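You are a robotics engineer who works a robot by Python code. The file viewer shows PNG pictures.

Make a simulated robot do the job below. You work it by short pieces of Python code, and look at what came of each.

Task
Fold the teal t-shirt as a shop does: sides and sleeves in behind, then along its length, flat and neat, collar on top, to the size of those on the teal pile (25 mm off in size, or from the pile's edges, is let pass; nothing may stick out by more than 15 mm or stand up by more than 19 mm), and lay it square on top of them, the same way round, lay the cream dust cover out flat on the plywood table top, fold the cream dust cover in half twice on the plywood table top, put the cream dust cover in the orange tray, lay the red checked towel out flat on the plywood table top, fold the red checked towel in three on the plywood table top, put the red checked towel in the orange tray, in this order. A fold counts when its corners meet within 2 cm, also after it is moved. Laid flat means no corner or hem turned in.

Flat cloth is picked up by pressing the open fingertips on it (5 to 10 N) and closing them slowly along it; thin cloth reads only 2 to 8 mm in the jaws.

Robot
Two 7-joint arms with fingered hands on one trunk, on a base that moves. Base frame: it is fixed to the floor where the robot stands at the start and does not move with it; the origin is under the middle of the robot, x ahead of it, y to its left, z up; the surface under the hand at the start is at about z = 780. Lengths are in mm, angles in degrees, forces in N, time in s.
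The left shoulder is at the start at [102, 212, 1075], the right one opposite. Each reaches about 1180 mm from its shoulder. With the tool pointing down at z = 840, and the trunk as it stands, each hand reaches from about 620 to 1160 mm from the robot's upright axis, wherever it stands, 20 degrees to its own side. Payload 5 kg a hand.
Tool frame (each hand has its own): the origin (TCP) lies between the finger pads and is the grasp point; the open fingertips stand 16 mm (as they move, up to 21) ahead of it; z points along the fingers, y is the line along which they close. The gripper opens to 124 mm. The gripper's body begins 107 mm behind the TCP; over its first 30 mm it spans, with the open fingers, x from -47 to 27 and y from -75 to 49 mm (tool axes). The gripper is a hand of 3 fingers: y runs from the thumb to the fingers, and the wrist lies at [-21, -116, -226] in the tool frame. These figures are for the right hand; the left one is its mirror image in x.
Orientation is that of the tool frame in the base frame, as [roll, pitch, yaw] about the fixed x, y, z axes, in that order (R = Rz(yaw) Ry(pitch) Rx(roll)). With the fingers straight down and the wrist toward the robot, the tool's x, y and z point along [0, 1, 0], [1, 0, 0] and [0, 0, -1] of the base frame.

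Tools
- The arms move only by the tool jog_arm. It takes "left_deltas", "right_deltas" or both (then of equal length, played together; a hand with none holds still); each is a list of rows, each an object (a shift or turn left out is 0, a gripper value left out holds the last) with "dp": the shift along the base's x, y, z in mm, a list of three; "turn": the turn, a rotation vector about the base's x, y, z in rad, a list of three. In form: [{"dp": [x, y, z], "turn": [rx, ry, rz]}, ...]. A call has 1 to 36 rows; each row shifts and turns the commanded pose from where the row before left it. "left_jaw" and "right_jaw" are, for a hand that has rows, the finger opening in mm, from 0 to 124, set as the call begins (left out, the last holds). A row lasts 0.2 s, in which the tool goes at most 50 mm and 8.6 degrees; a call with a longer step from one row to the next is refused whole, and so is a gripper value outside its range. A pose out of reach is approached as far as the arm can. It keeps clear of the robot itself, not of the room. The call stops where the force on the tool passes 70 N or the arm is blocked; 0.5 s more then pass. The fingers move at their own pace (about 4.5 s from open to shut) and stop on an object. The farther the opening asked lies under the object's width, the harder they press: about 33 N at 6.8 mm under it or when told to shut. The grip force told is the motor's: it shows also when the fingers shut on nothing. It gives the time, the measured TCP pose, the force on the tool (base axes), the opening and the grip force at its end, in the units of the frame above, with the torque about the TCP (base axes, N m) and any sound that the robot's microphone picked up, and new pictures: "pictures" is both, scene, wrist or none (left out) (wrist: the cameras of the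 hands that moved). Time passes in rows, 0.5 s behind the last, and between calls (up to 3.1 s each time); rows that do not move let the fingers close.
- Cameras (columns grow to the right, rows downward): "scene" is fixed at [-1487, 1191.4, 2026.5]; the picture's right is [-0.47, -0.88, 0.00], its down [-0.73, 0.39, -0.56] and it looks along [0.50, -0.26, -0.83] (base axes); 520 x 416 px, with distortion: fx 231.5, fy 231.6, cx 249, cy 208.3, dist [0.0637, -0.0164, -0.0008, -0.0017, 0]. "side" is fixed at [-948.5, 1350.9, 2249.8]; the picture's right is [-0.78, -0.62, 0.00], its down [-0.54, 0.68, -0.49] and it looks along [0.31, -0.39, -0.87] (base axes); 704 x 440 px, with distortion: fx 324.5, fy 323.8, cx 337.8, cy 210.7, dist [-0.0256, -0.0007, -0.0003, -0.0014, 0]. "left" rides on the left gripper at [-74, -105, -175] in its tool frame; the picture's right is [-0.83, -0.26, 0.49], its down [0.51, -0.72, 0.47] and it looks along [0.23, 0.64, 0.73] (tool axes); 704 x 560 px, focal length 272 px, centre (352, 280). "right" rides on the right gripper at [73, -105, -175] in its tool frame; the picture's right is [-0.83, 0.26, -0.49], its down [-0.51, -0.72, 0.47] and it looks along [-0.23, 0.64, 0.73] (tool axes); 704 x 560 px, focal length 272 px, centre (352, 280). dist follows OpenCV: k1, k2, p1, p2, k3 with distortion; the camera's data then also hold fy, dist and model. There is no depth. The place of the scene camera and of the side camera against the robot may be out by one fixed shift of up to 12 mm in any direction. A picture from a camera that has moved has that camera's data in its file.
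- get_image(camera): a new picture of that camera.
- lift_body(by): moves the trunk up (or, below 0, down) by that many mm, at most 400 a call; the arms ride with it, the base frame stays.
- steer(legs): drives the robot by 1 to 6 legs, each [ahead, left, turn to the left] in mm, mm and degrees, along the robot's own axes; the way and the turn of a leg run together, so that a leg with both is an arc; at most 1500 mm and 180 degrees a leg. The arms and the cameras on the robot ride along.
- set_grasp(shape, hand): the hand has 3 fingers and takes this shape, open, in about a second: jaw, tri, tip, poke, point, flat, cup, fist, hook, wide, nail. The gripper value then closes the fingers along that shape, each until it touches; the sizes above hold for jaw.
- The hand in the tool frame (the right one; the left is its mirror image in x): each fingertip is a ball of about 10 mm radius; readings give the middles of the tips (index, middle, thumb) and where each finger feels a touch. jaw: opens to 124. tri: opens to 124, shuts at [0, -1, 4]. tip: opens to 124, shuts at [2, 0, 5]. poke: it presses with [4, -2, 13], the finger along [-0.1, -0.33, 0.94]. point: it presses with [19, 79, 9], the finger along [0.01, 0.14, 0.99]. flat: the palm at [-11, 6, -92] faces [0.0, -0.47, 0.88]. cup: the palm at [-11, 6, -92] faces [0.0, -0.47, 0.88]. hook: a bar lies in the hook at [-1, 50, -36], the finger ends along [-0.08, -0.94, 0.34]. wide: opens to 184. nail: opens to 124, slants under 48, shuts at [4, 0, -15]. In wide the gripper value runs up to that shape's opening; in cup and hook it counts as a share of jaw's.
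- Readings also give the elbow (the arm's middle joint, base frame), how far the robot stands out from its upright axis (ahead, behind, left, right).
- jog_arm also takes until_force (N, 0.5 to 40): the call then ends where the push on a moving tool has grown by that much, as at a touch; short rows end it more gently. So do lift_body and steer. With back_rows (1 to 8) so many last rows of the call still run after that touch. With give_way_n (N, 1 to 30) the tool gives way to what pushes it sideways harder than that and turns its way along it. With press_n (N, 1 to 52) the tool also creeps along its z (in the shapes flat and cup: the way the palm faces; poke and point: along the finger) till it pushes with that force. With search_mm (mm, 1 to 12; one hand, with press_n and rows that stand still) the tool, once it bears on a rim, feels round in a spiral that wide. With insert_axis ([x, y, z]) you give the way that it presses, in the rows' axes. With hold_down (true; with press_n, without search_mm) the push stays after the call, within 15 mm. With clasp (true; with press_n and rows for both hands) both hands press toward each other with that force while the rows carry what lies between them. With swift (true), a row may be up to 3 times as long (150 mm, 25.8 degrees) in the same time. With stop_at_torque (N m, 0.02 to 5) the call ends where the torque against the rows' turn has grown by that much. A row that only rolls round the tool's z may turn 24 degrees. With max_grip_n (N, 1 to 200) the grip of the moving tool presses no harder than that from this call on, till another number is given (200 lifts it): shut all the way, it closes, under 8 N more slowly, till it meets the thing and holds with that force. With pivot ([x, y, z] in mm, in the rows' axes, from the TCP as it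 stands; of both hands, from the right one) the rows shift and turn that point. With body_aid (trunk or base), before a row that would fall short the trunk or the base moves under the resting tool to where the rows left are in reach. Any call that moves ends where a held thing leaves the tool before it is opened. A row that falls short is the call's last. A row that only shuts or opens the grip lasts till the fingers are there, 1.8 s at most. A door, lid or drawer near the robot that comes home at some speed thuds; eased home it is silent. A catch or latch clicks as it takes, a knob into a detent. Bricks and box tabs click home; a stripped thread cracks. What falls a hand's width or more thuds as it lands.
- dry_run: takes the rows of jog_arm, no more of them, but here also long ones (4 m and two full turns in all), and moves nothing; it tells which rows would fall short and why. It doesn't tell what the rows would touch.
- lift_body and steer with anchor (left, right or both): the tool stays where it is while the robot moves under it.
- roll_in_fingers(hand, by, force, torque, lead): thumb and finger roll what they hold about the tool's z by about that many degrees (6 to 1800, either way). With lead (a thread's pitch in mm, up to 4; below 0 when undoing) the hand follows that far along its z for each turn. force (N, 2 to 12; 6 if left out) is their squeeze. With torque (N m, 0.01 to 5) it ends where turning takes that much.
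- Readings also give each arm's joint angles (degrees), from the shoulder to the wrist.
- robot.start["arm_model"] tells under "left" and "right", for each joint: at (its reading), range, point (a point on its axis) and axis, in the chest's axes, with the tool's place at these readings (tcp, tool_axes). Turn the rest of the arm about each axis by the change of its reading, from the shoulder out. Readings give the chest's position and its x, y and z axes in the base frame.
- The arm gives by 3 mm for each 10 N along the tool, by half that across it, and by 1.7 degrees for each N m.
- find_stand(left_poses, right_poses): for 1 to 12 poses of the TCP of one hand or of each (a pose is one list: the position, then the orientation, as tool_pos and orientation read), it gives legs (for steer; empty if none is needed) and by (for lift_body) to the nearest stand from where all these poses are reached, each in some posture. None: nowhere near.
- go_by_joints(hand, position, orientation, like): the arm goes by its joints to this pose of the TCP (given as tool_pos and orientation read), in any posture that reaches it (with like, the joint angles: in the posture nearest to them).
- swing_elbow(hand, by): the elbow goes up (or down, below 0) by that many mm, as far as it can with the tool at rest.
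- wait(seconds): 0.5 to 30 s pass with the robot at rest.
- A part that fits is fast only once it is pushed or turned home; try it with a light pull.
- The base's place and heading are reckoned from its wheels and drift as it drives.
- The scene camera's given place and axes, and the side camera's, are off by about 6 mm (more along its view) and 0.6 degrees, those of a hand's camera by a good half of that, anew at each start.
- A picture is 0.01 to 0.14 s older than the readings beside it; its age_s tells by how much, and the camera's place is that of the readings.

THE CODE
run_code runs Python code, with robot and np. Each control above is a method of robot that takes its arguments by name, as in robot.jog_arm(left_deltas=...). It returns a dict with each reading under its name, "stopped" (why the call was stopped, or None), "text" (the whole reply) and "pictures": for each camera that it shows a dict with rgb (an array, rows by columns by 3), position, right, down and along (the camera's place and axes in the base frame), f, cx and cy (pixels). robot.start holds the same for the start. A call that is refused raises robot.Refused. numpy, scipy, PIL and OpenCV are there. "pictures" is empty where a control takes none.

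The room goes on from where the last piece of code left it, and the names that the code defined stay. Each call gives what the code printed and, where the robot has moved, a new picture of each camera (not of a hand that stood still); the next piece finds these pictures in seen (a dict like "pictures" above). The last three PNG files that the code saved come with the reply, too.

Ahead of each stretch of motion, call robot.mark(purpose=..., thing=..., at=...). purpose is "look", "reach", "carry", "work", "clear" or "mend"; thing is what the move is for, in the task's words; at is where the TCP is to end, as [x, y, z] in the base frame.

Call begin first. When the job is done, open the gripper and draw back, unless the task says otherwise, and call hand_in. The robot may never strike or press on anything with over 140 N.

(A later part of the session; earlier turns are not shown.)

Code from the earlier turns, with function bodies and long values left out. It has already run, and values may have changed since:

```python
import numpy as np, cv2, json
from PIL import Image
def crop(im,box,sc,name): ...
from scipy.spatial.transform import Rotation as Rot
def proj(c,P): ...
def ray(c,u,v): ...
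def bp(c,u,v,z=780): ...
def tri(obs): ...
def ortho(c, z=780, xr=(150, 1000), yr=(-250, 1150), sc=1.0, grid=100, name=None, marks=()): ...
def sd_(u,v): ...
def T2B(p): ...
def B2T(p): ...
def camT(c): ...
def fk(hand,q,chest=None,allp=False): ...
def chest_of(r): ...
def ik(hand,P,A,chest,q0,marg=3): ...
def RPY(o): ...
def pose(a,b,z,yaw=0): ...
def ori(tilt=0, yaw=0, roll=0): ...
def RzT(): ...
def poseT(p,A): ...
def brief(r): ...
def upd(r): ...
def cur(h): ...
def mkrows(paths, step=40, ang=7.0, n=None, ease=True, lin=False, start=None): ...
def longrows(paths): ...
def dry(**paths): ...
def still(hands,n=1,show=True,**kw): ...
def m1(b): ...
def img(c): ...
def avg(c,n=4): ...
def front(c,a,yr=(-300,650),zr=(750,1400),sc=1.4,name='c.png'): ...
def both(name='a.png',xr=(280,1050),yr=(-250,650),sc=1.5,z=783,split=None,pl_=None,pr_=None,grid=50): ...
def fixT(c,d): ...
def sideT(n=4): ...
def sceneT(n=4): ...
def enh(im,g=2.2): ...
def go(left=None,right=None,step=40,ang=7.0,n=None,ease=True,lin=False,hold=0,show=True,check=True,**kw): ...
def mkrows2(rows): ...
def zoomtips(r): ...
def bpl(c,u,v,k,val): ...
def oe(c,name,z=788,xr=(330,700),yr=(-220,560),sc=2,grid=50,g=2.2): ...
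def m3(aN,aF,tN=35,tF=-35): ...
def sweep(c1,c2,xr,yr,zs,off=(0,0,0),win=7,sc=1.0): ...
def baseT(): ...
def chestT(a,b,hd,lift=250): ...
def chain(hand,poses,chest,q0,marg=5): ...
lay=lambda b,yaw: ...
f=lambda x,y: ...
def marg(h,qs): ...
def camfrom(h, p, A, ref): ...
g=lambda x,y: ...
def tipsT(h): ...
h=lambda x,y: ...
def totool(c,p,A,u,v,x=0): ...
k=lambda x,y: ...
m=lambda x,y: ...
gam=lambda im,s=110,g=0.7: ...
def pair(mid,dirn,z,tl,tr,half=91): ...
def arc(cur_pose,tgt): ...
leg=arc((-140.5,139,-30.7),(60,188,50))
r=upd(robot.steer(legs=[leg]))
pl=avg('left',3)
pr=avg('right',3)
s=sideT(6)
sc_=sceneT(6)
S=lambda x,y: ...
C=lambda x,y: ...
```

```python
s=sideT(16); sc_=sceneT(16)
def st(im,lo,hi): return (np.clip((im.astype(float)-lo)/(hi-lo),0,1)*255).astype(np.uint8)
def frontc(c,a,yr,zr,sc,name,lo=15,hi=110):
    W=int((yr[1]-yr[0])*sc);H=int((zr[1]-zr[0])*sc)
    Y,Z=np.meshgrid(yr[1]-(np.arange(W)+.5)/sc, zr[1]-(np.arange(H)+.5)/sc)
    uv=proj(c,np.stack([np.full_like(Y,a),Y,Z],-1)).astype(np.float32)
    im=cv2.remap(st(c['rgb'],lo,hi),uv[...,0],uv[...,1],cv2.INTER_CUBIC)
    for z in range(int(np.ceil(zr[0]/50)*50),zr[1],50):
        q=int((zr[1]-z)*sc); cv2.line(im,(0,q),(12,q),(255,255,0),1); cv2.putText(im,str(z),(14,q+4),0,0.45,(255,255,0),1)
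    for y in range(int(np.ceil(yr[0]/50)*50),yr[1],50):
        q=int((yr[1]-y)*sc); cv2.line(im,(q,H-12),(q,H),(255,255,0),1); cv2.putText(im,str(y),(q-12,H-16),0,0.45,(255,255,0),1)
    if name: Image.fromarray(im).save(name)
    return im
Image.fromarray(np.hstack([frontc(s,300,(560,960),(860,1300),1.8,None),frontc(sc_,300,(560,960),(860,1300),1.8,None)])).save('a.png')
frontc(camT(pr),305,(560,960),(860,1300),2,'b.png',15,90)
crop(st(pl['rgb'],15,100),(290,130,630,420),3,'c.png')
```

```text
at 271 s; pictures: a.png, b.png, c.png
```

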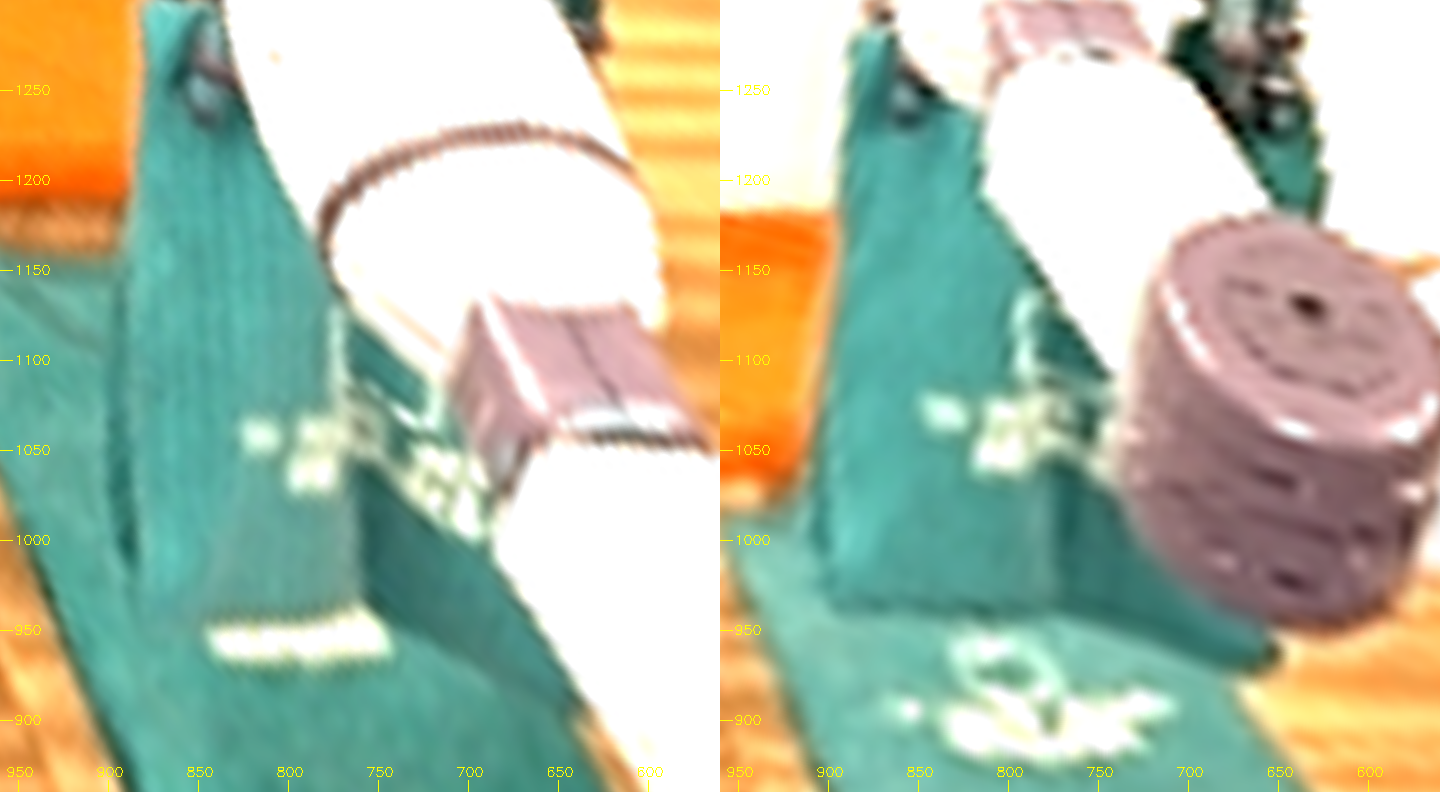

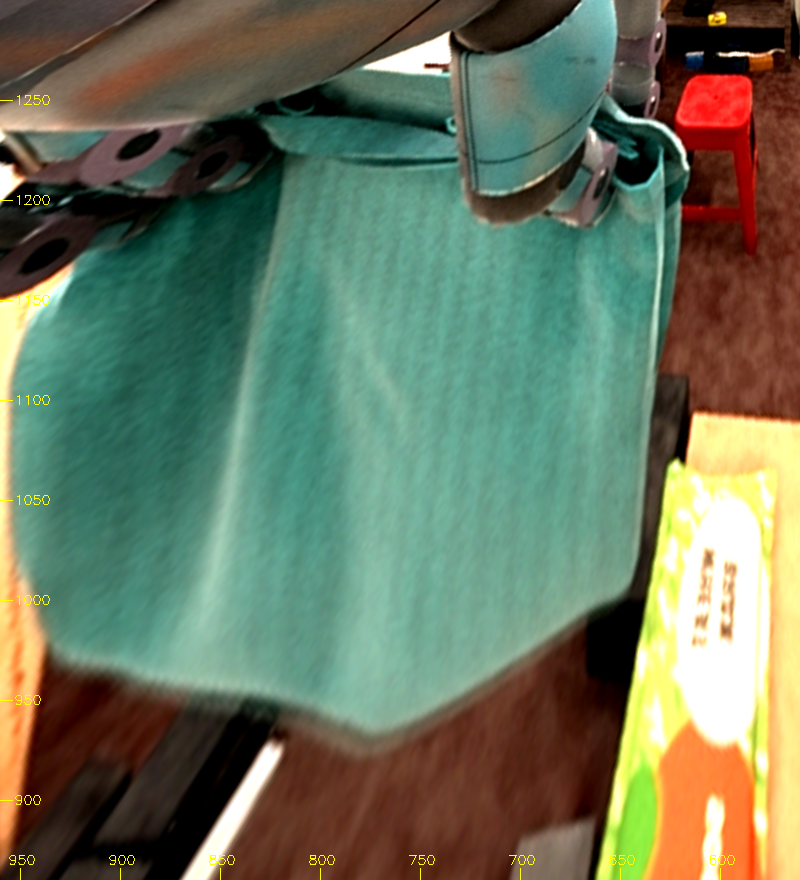

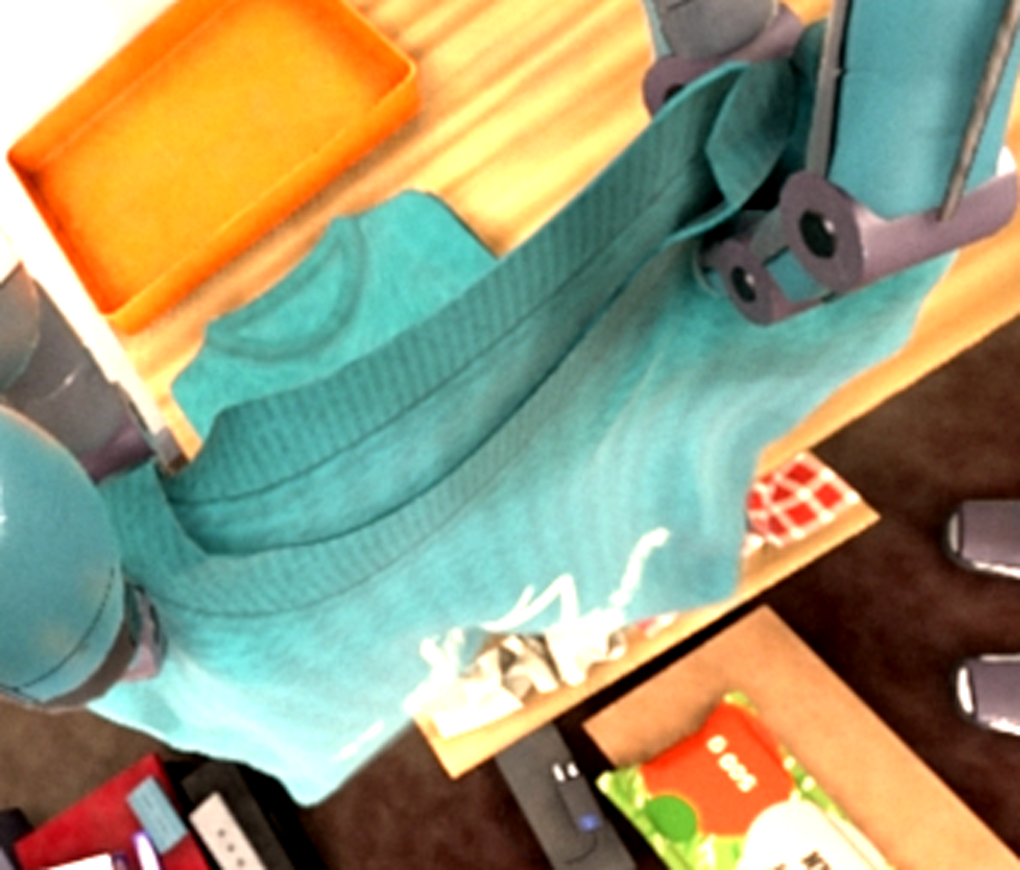

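```python
r=upd(robot.lift_body(by=-95)); brief(r)
def lay(a,b,z,da,dz,tl,tr,half=87.3,yl=-3,yr=182):
    return (np.array([a-da,b+half,z-dz]),ori(tl,yl)),(np.array([a+da,b-half,z+dz]),ori(tr,yr))
W=[lay(316,733,1118,3,10,-16,18),lay(352,734,1090,5,9,-19,21),lay(408,737,1040,7,8,-23,25),lay(482,740,965,9,6,-27,28,87)]
r=go(left=[w[0] for w in W],right=[w[1] for w in W],step=14,ang=5,pictures='wrist')
pr=r['pictures']['right']; pl=r['pictures']['left']
Image.fromarray(np.hstack([gam(pl['rgb'],170),gam(pr['rgb'],170)])).save('a.png')
oe(camT(pl),'b.png',z=830,xr=(230,720),yr=(520,960),sc=2,grid=50,g=1.8)
s=sideT(8); crop(st(s['rgb'],15,130),(160,85,270,185),9,'c.png')
```

```text
stopped: None | t 272.9
left T [ 311.8  826.6 1141.9] ori [-165.1, 0.1, 92.3] F [1.1, -3.8, -1.2] open 3.0 grip 33.2 q [99.2, 45.0, -42.5, 108.0, 86.0, -103.8, 0.7] elb [-102.  846. 1133.]
right T [ 315.   649.8 1142.7] ori [162.0, 0.3, -82.8] F [-1.3, 4.5, 0.6] open 0.0 grip 33.1 q [89.6, 16.8, -39.2, 105.5, 114.1, -97.4, -40.7] elb [ 618.  367. 1025.]
stopped: None | t 278.2
left T [472.6 827.4 958.3] ori [-152.8, 0.0, 93.1] F [1.3, -3.6, -0.3] open 3.0 grip 32.8 q [98.4, 27.1, -61.3, 87.0, 70.8, -97.6, -2.0] elb [  49.  824. 1091.]
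right T [491.6 653.7 970.1] ori [152.6, -0.2, -81.6] F [-1.8, 5.0, 1.1] open 0.0 grip 33.3 q [80.9, 28.4, -42.4, 85.5, 120.2, -102.7, -73.1] elb [650. 263. 983.]
at 283 s; pictures: scene, right, left, side, a.png, b.png, c.png
```

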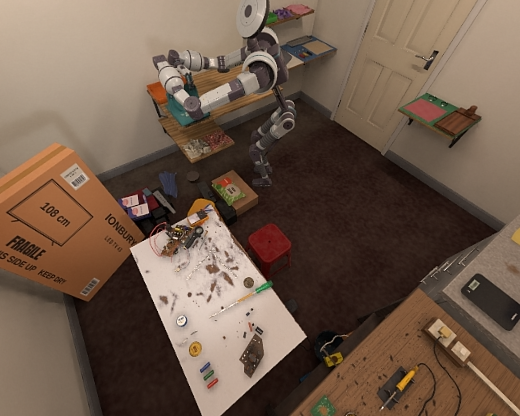

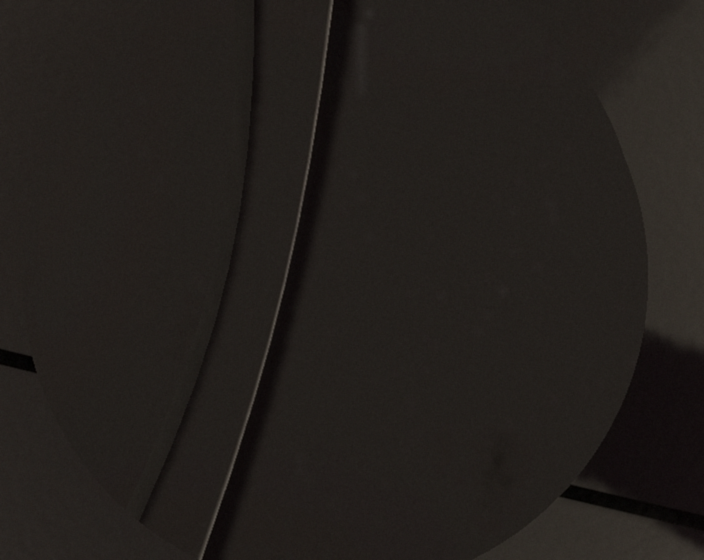

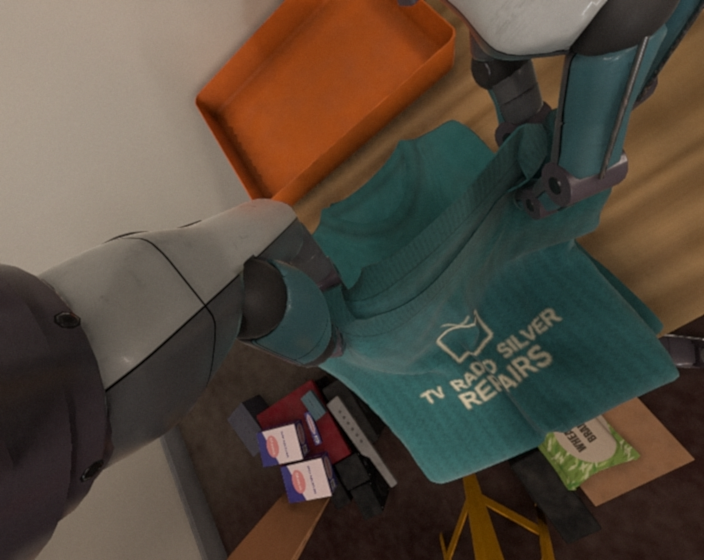

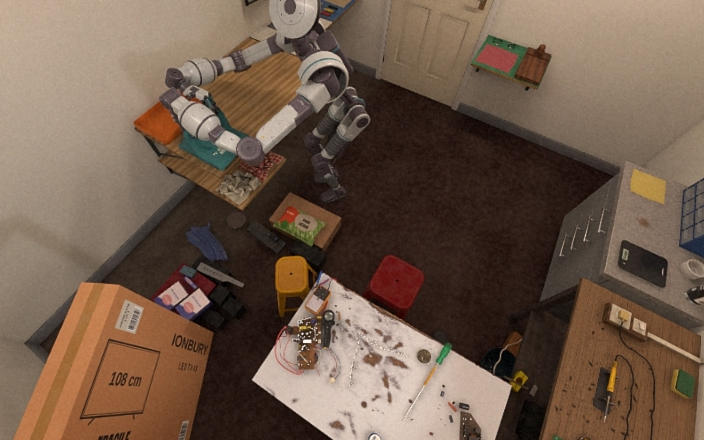

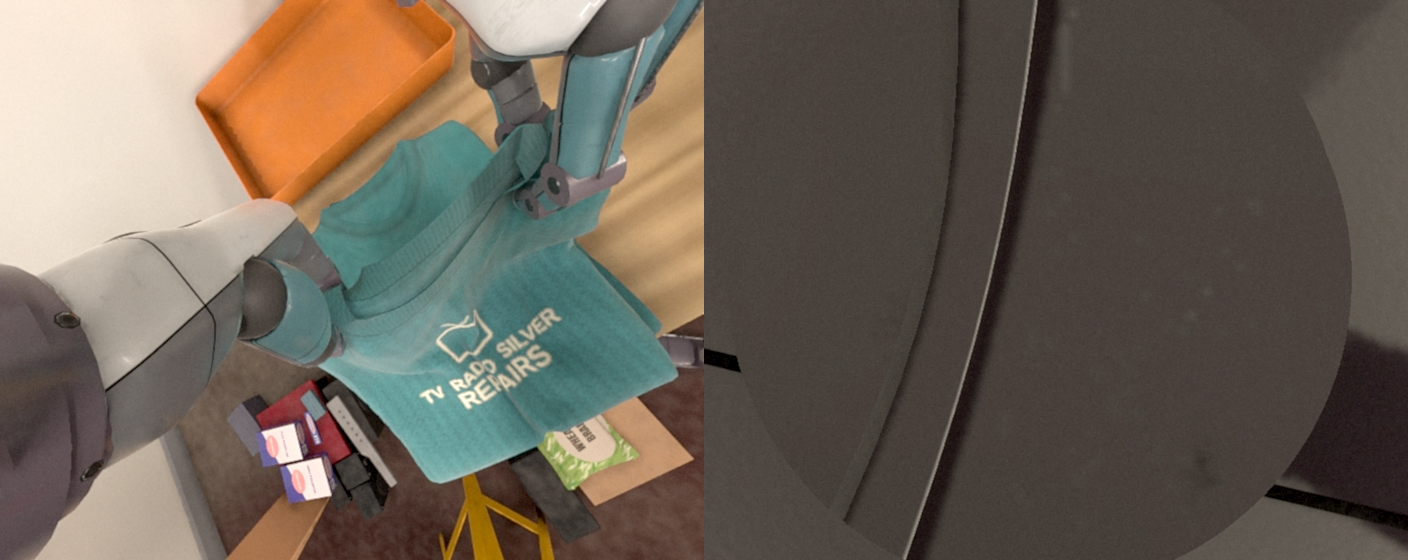

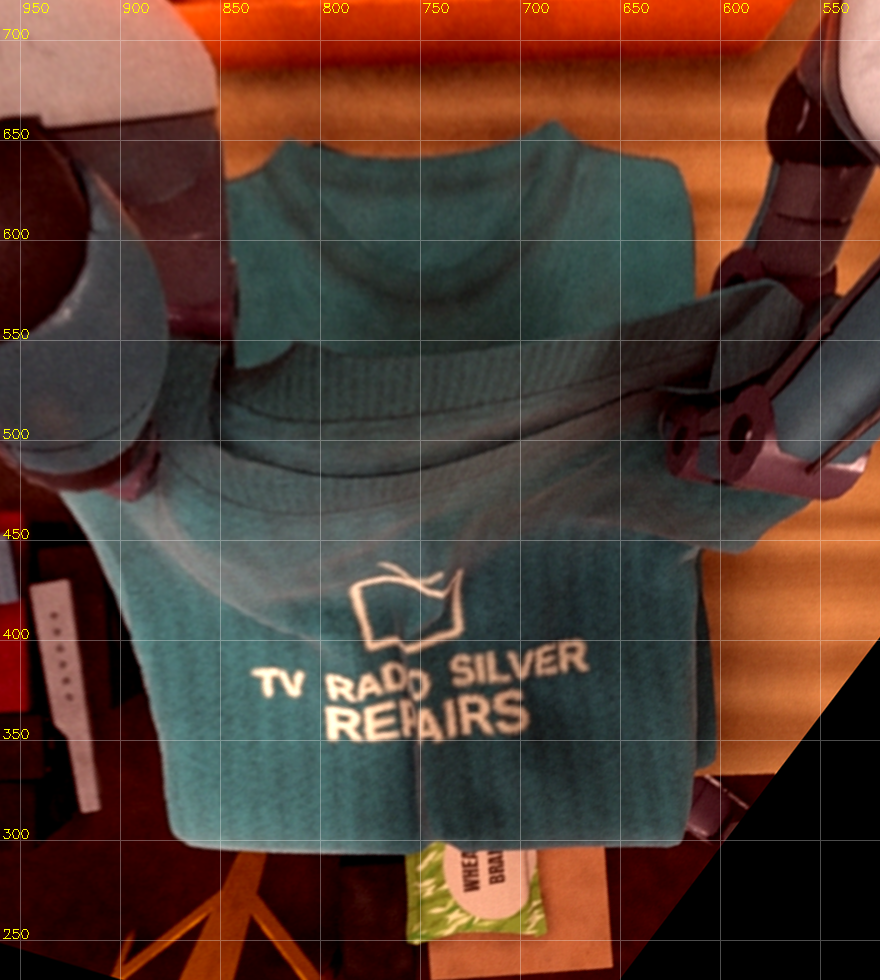

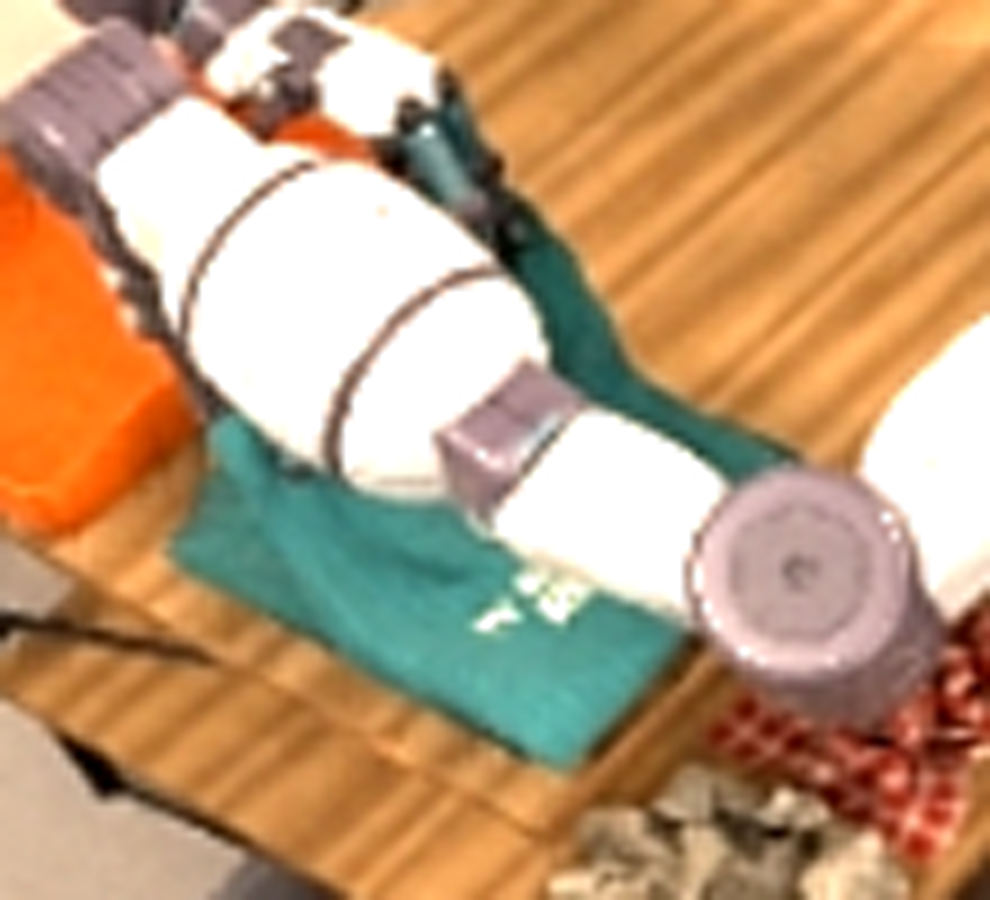

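```python
def sidec(c,b,xr,zr,sc,name,lo=15,hi=110):
    W=int((xr[1]-xr[0])*sc);H=int((zr[1]-zr[0])*sc)
    X,Z=np.meshgrid(xr[1]-(np.arange(W)+.5)/sc, zr[1]-(np.arange(H)+.5)/sc)
    uv=proj(c,np.stack([X,np.full_like(X,b),Z],-1)).astype(np.float32)
    im=cv2.remap(st(c['rgb'],lo,hi),uv[...,0],uv[...,1],cv2.INTER_CUBIC)
    for z in range(int(np.ceil(zr[0]/20)*20),zr[1],20):
        q=int((zr[1]-z)*sc); cv2.line(im,(0,q),(12,q),(255,255,0),1); cv2.putText(im,str(z),(14,q+4),0,0.45,(255,0,255),1)
    for y in range(int(np.ceil(xr[0]/50)*50),xr[1],50):
        q=int((xr[1]-y)*sc); cv2.line(im,(q,H-12),(q,H),(255,255,0),1); cv2.putText(im,str(y),(q-12,H-16),0,0.45,(255,0,255),1)
    if name: Image.fromarray(im).save(name)
    return im
s=sideT(16)
sidec(s,872,(240,700),(740,1040),2.4,'a.png',20,100)
crop(st(pl['rgb'],15,100),(300,200,700,500),3,'b.png')
```

```text
at 288 s; pictures: a.png, b.png
```

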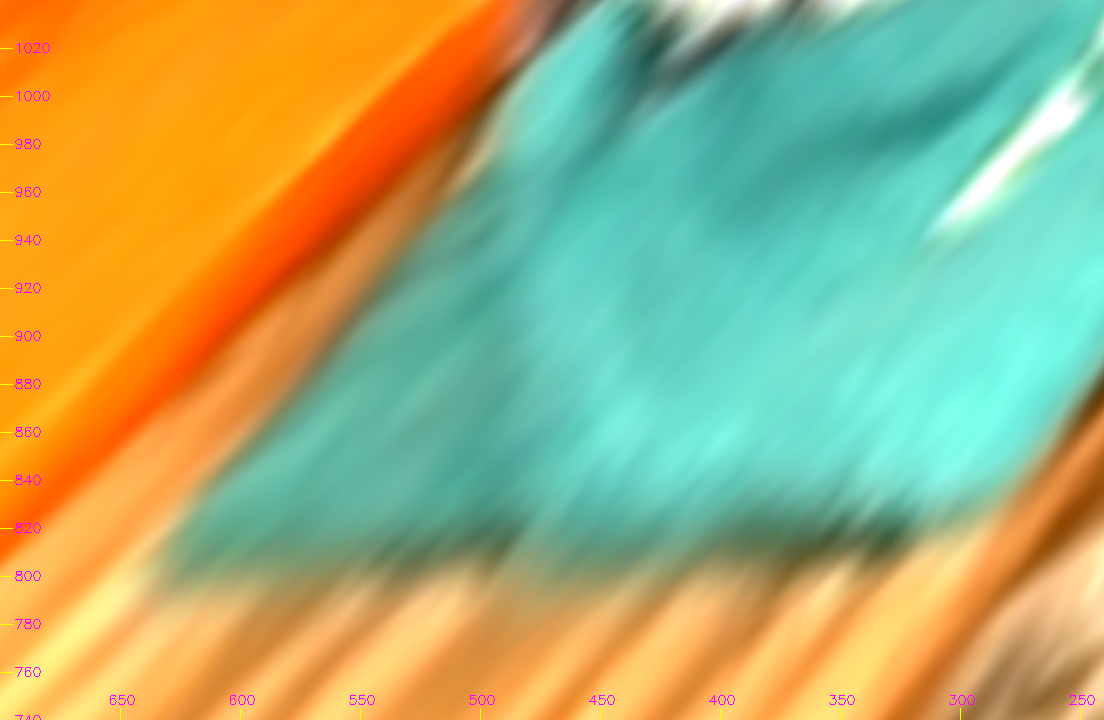

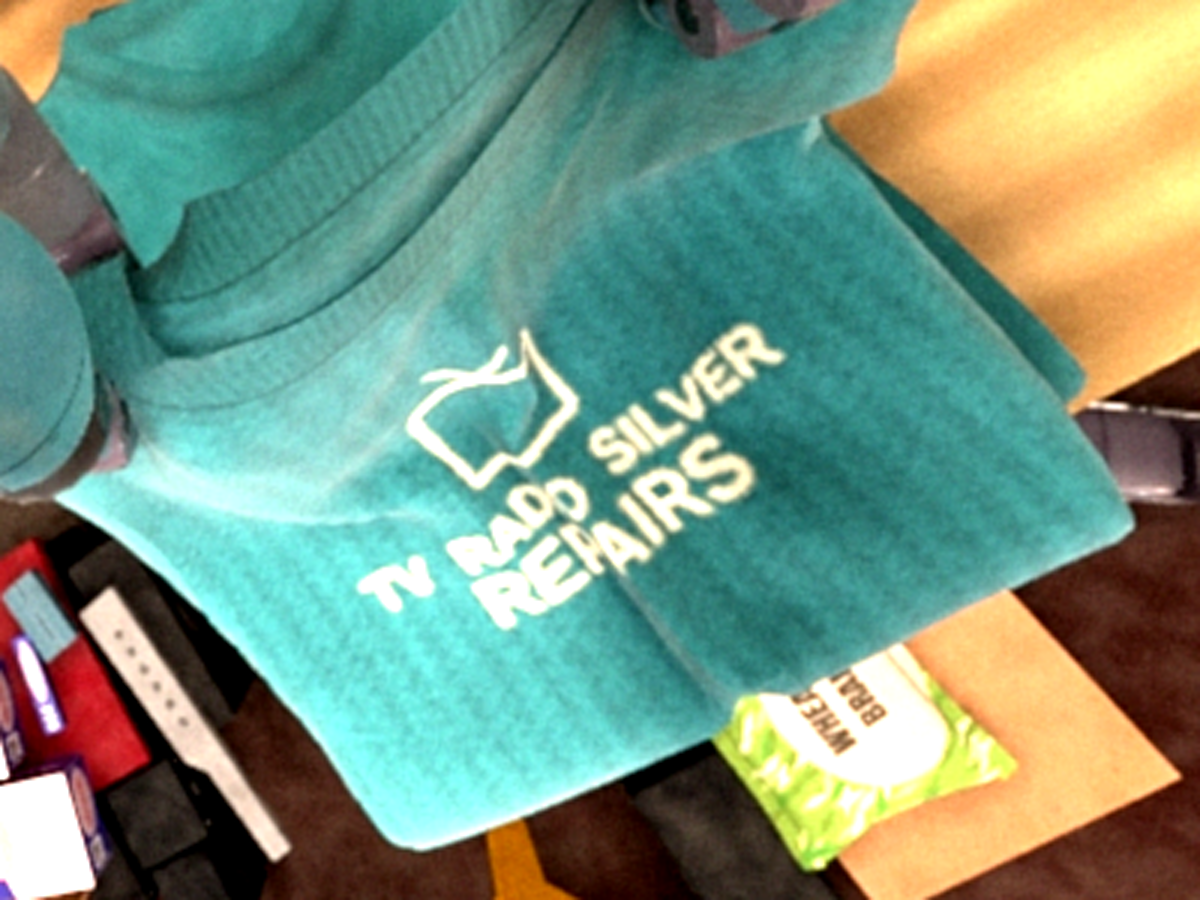

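```python
W=[lay(530,738,960,8,5,-29,27,86.3),lay(570,740,912,8,3,-31,26,86.3),lay(593,744,868,8,1,-32,26,86.3)]
r=go(left=[w[0] for w in W],right=[w[1] for w in W],step=14,ang=5,pictures='wrist')
pr=r['pictures']['right']; pl=r['pictures']['left']
oe(camT(pl),'b.png',z=835,xr=(230,720),yr=(520,960),sc=2,grid=50,g=1.8)
s=sideT(8); crop(st(s['rgb'],15,130),(160,85,270,185),9,'c.png')
```

```text
stopped: None | t 290.9
left T [585.9 830.6 866.6] ori [-148.1, -0.1, 93.5] F [1.0, -3.5, -0.3] open 3.0 grip 33.5 q [99.1, 10.6, -66.6, 60.7, 64.6, -91.9, -9.6] elb [ 174.  766. 1082.]
right T [600.2 658.2 869.9] ori [153.7, 0.4, -81.5] F [-2.1, 4.5, 1.6] open 0.0 grip 33.0 q [84.9, 30.0, -51.7, 65.3, 119.3, -106.8, -94.1] elb [ 663.  266. 1008.]
at 292 s; pictures: scene, right, left, side, b.png, c.png
```

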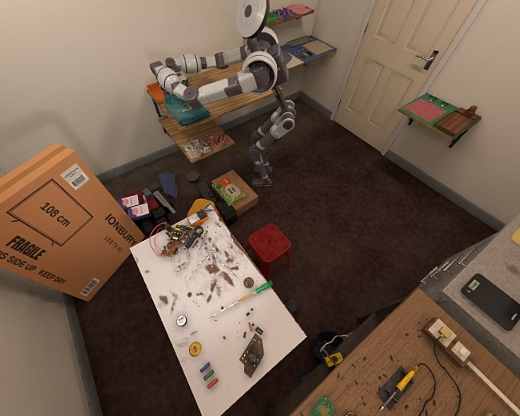

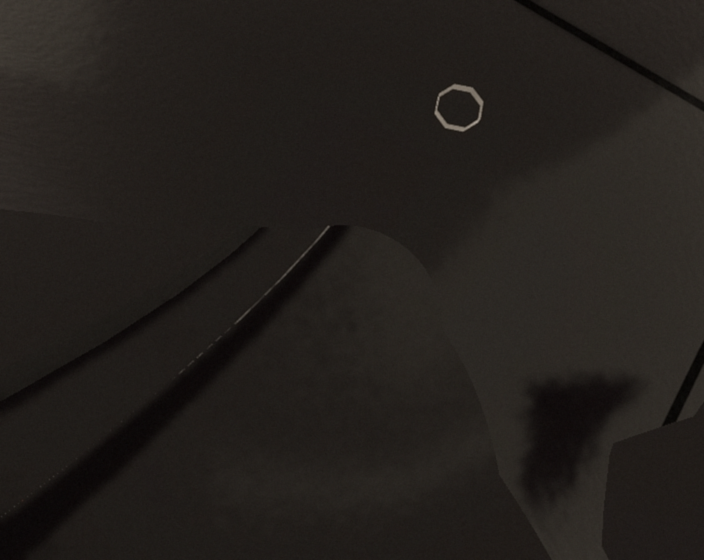

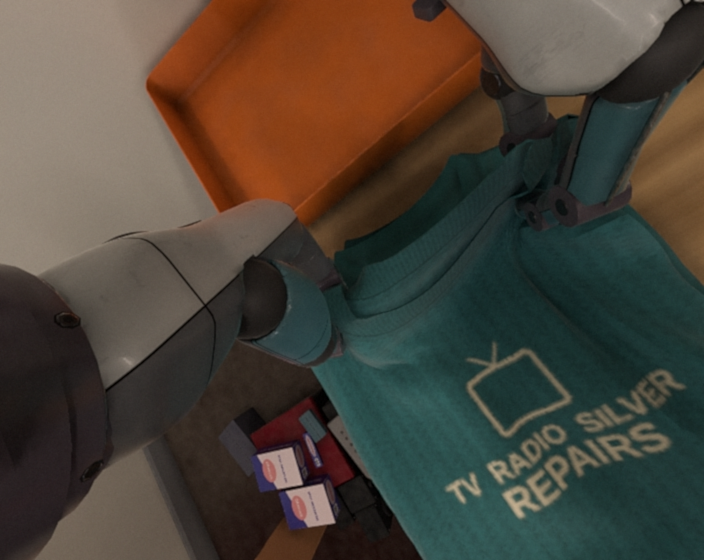

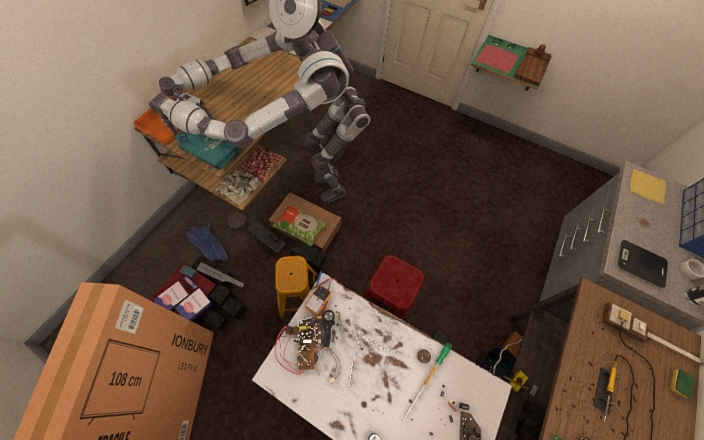

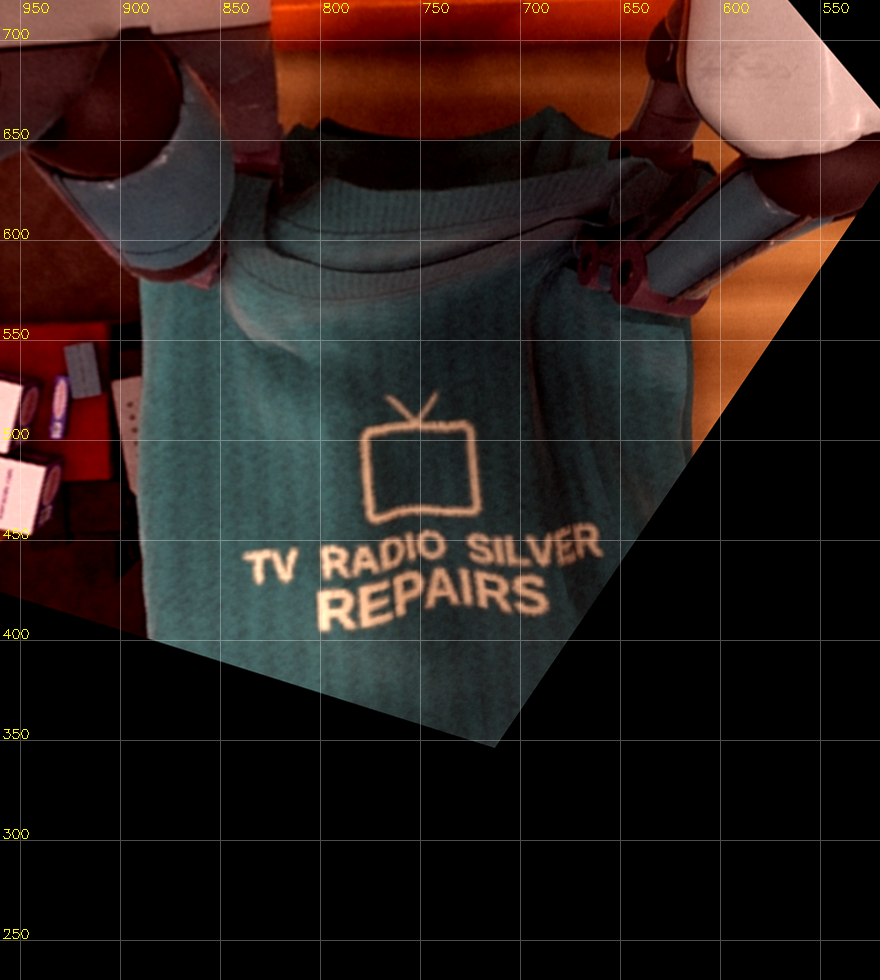

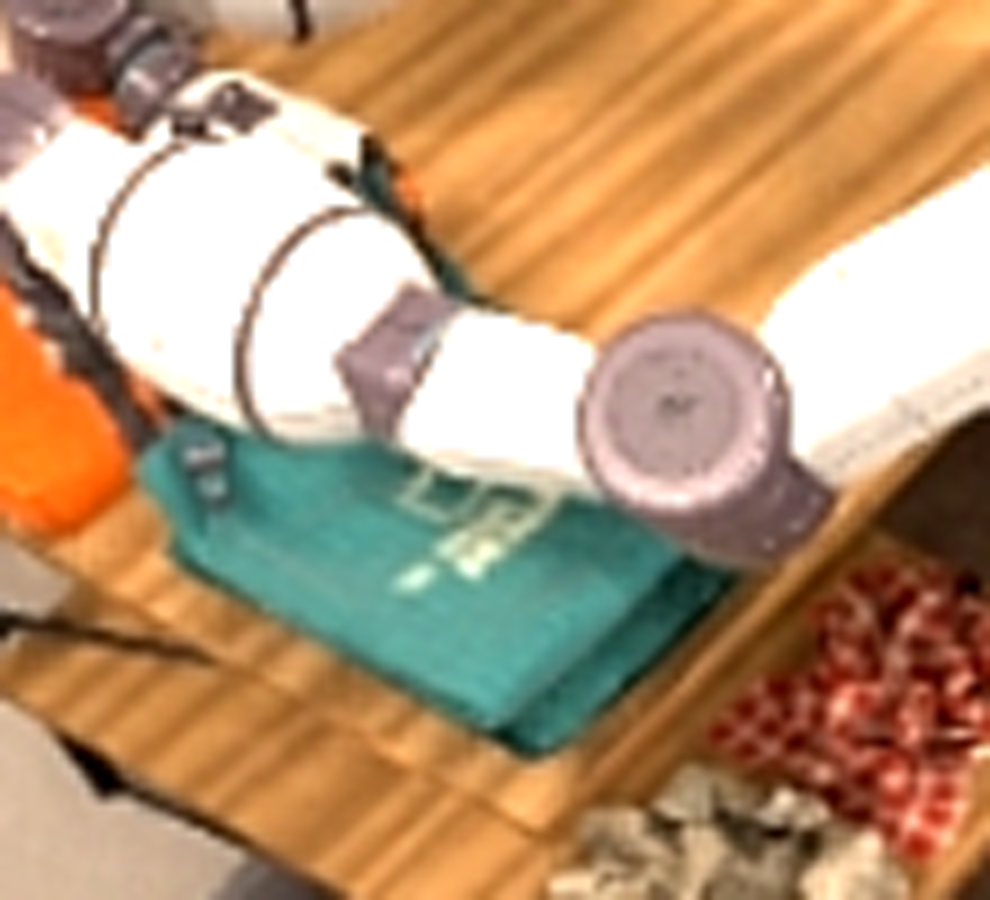

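```python
s=sideT(16); sc_=sceneT(16)
ims=[]
for c in (s,sc_):
    d=dict(c); d['rgb']=st(c['rgb'],15,120); ims.append(ortho(d,z=825,xr=(230,720),yr=(540,940),sc=1.8,grid=50))
Image.fromarray(np.hstack(ims)).save('a.png')
S2=lambda x,y:(160+x/9,85+y/9)
for z in(820,830,840): print(z,np.round(bp(s,*S2(492,722),z)),np.round(bp(s,*S2(680,555),z)))
for z in(805,815): print(z,np.round(bp(s,*S2(540,755),z)),np.round(bp(s,*S2(735,575),z)))
sidec(s,875,(240,700),(740,960),2.4,'b.png',20,100)
```

```text
820 [350. 867. 820.] [340. 704. 820.]
830 [341. 871. 830.] [332. 709. 830.]
840 [333. 875. 840.] [324. 714. 840.]
805 [319. 864. 805.] [312. 690. 805.]
815 [311. 868. 815.] [304. 695. 815.]
at 292 s; pictures: a.png, b.png
```

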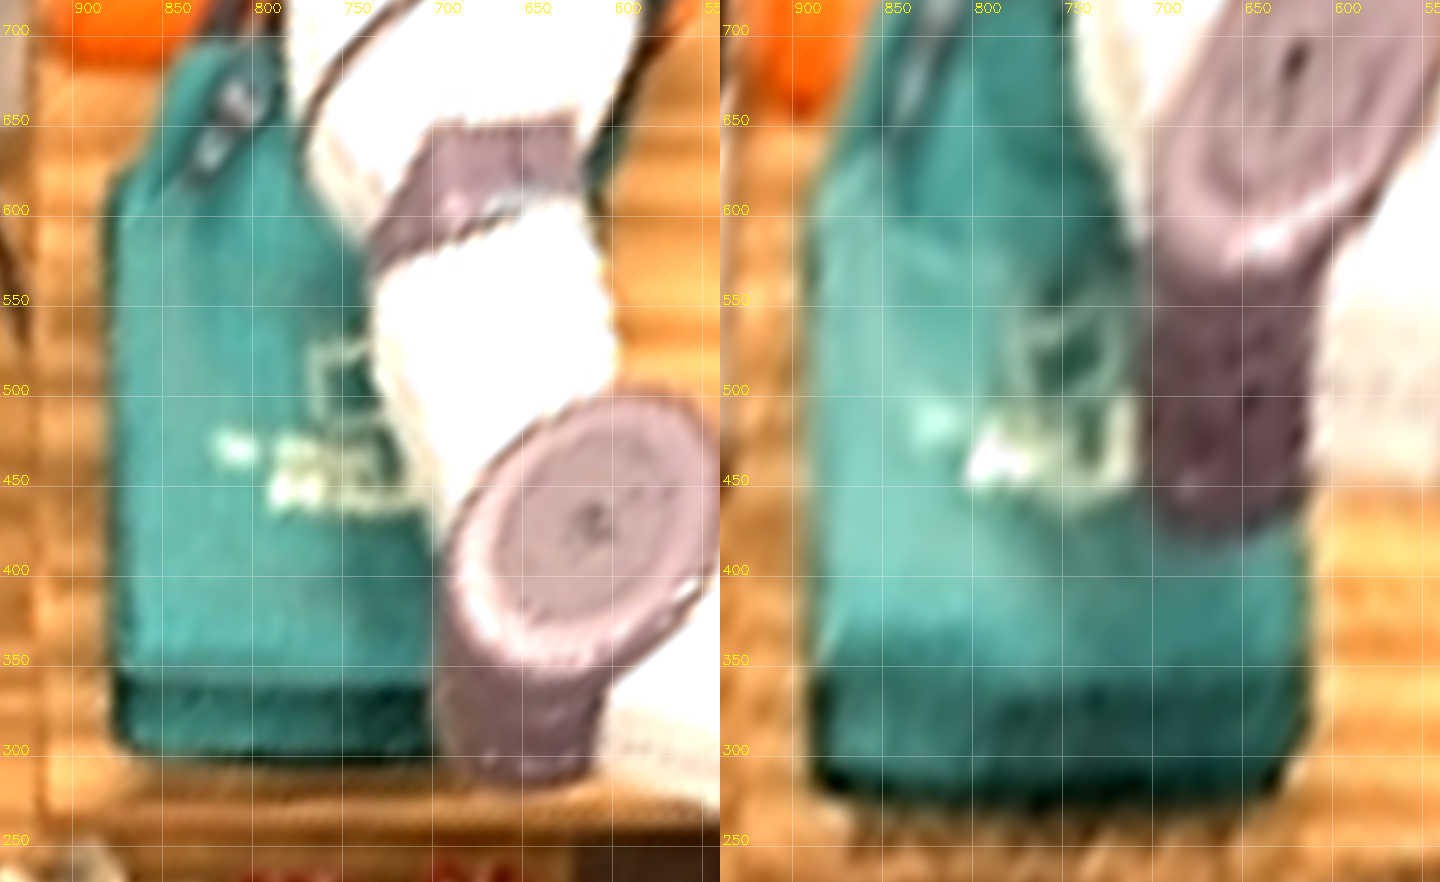

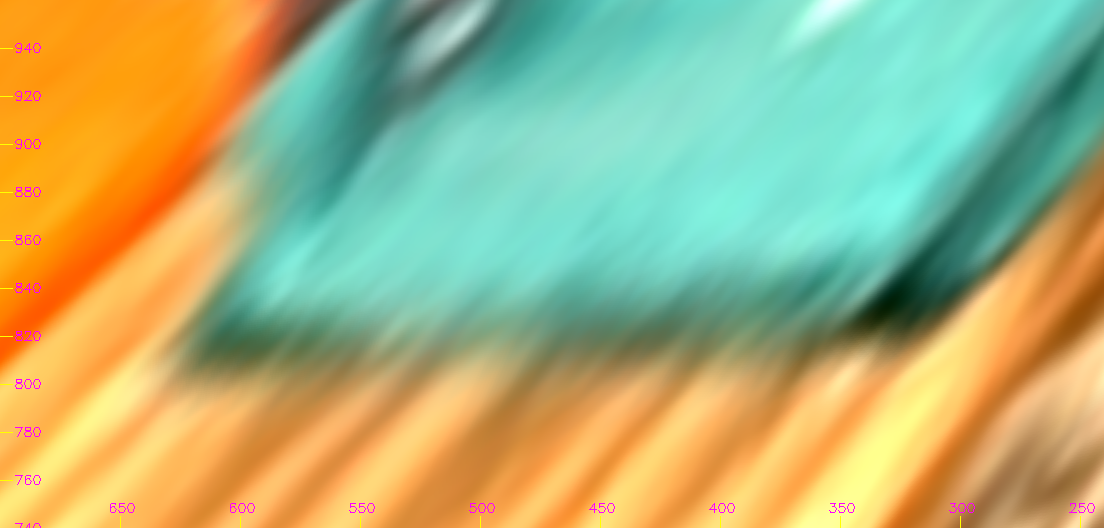

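```python
W=[lay(594,744,853,8,1,-47,28,86.3)]
r=go(left=[w[0] for w in W],right=[w[1] for w in W],step=14,ang=5,pictures='wrist')
pl2=pl; pl=avg('left',4)
oe(camT(pl),'b.png',z=830,xr=(230,720),yr=(520,960),sc=2,grid=50,g=1.8)
crop(st(pl['rgb'],15,110),(400,330,704,560),4,'a.png')
print(camT(pl)['position'])
```

```text
stopped: None | t 293.8
left T [586.9 830.2 854.5] ori [-133.3, -0.1, 93.5] F [2.4, -4.6, 4.7] open 3.0 grip 32.7 q [102.8, 0.2, -71.5, 41.4, 63.4, -99.3, -15.7] elb [ 249.  719. 1107.]
right T [602.6 657.7 855. ] ori [152.2, -0.1, -81.7] F [-1.6, 5.0, 4.0] open 0.0 grip 33.0 q [84.3, 29.1, -51.5, 62.5, 119.3, -107.6, -95.5] elb [ 658.  270. 1002.]
[ 638.18579275  753.01662261 1050.6       ]
at 295 s; pictures: scene, right, left, side, b.png, a.png
```

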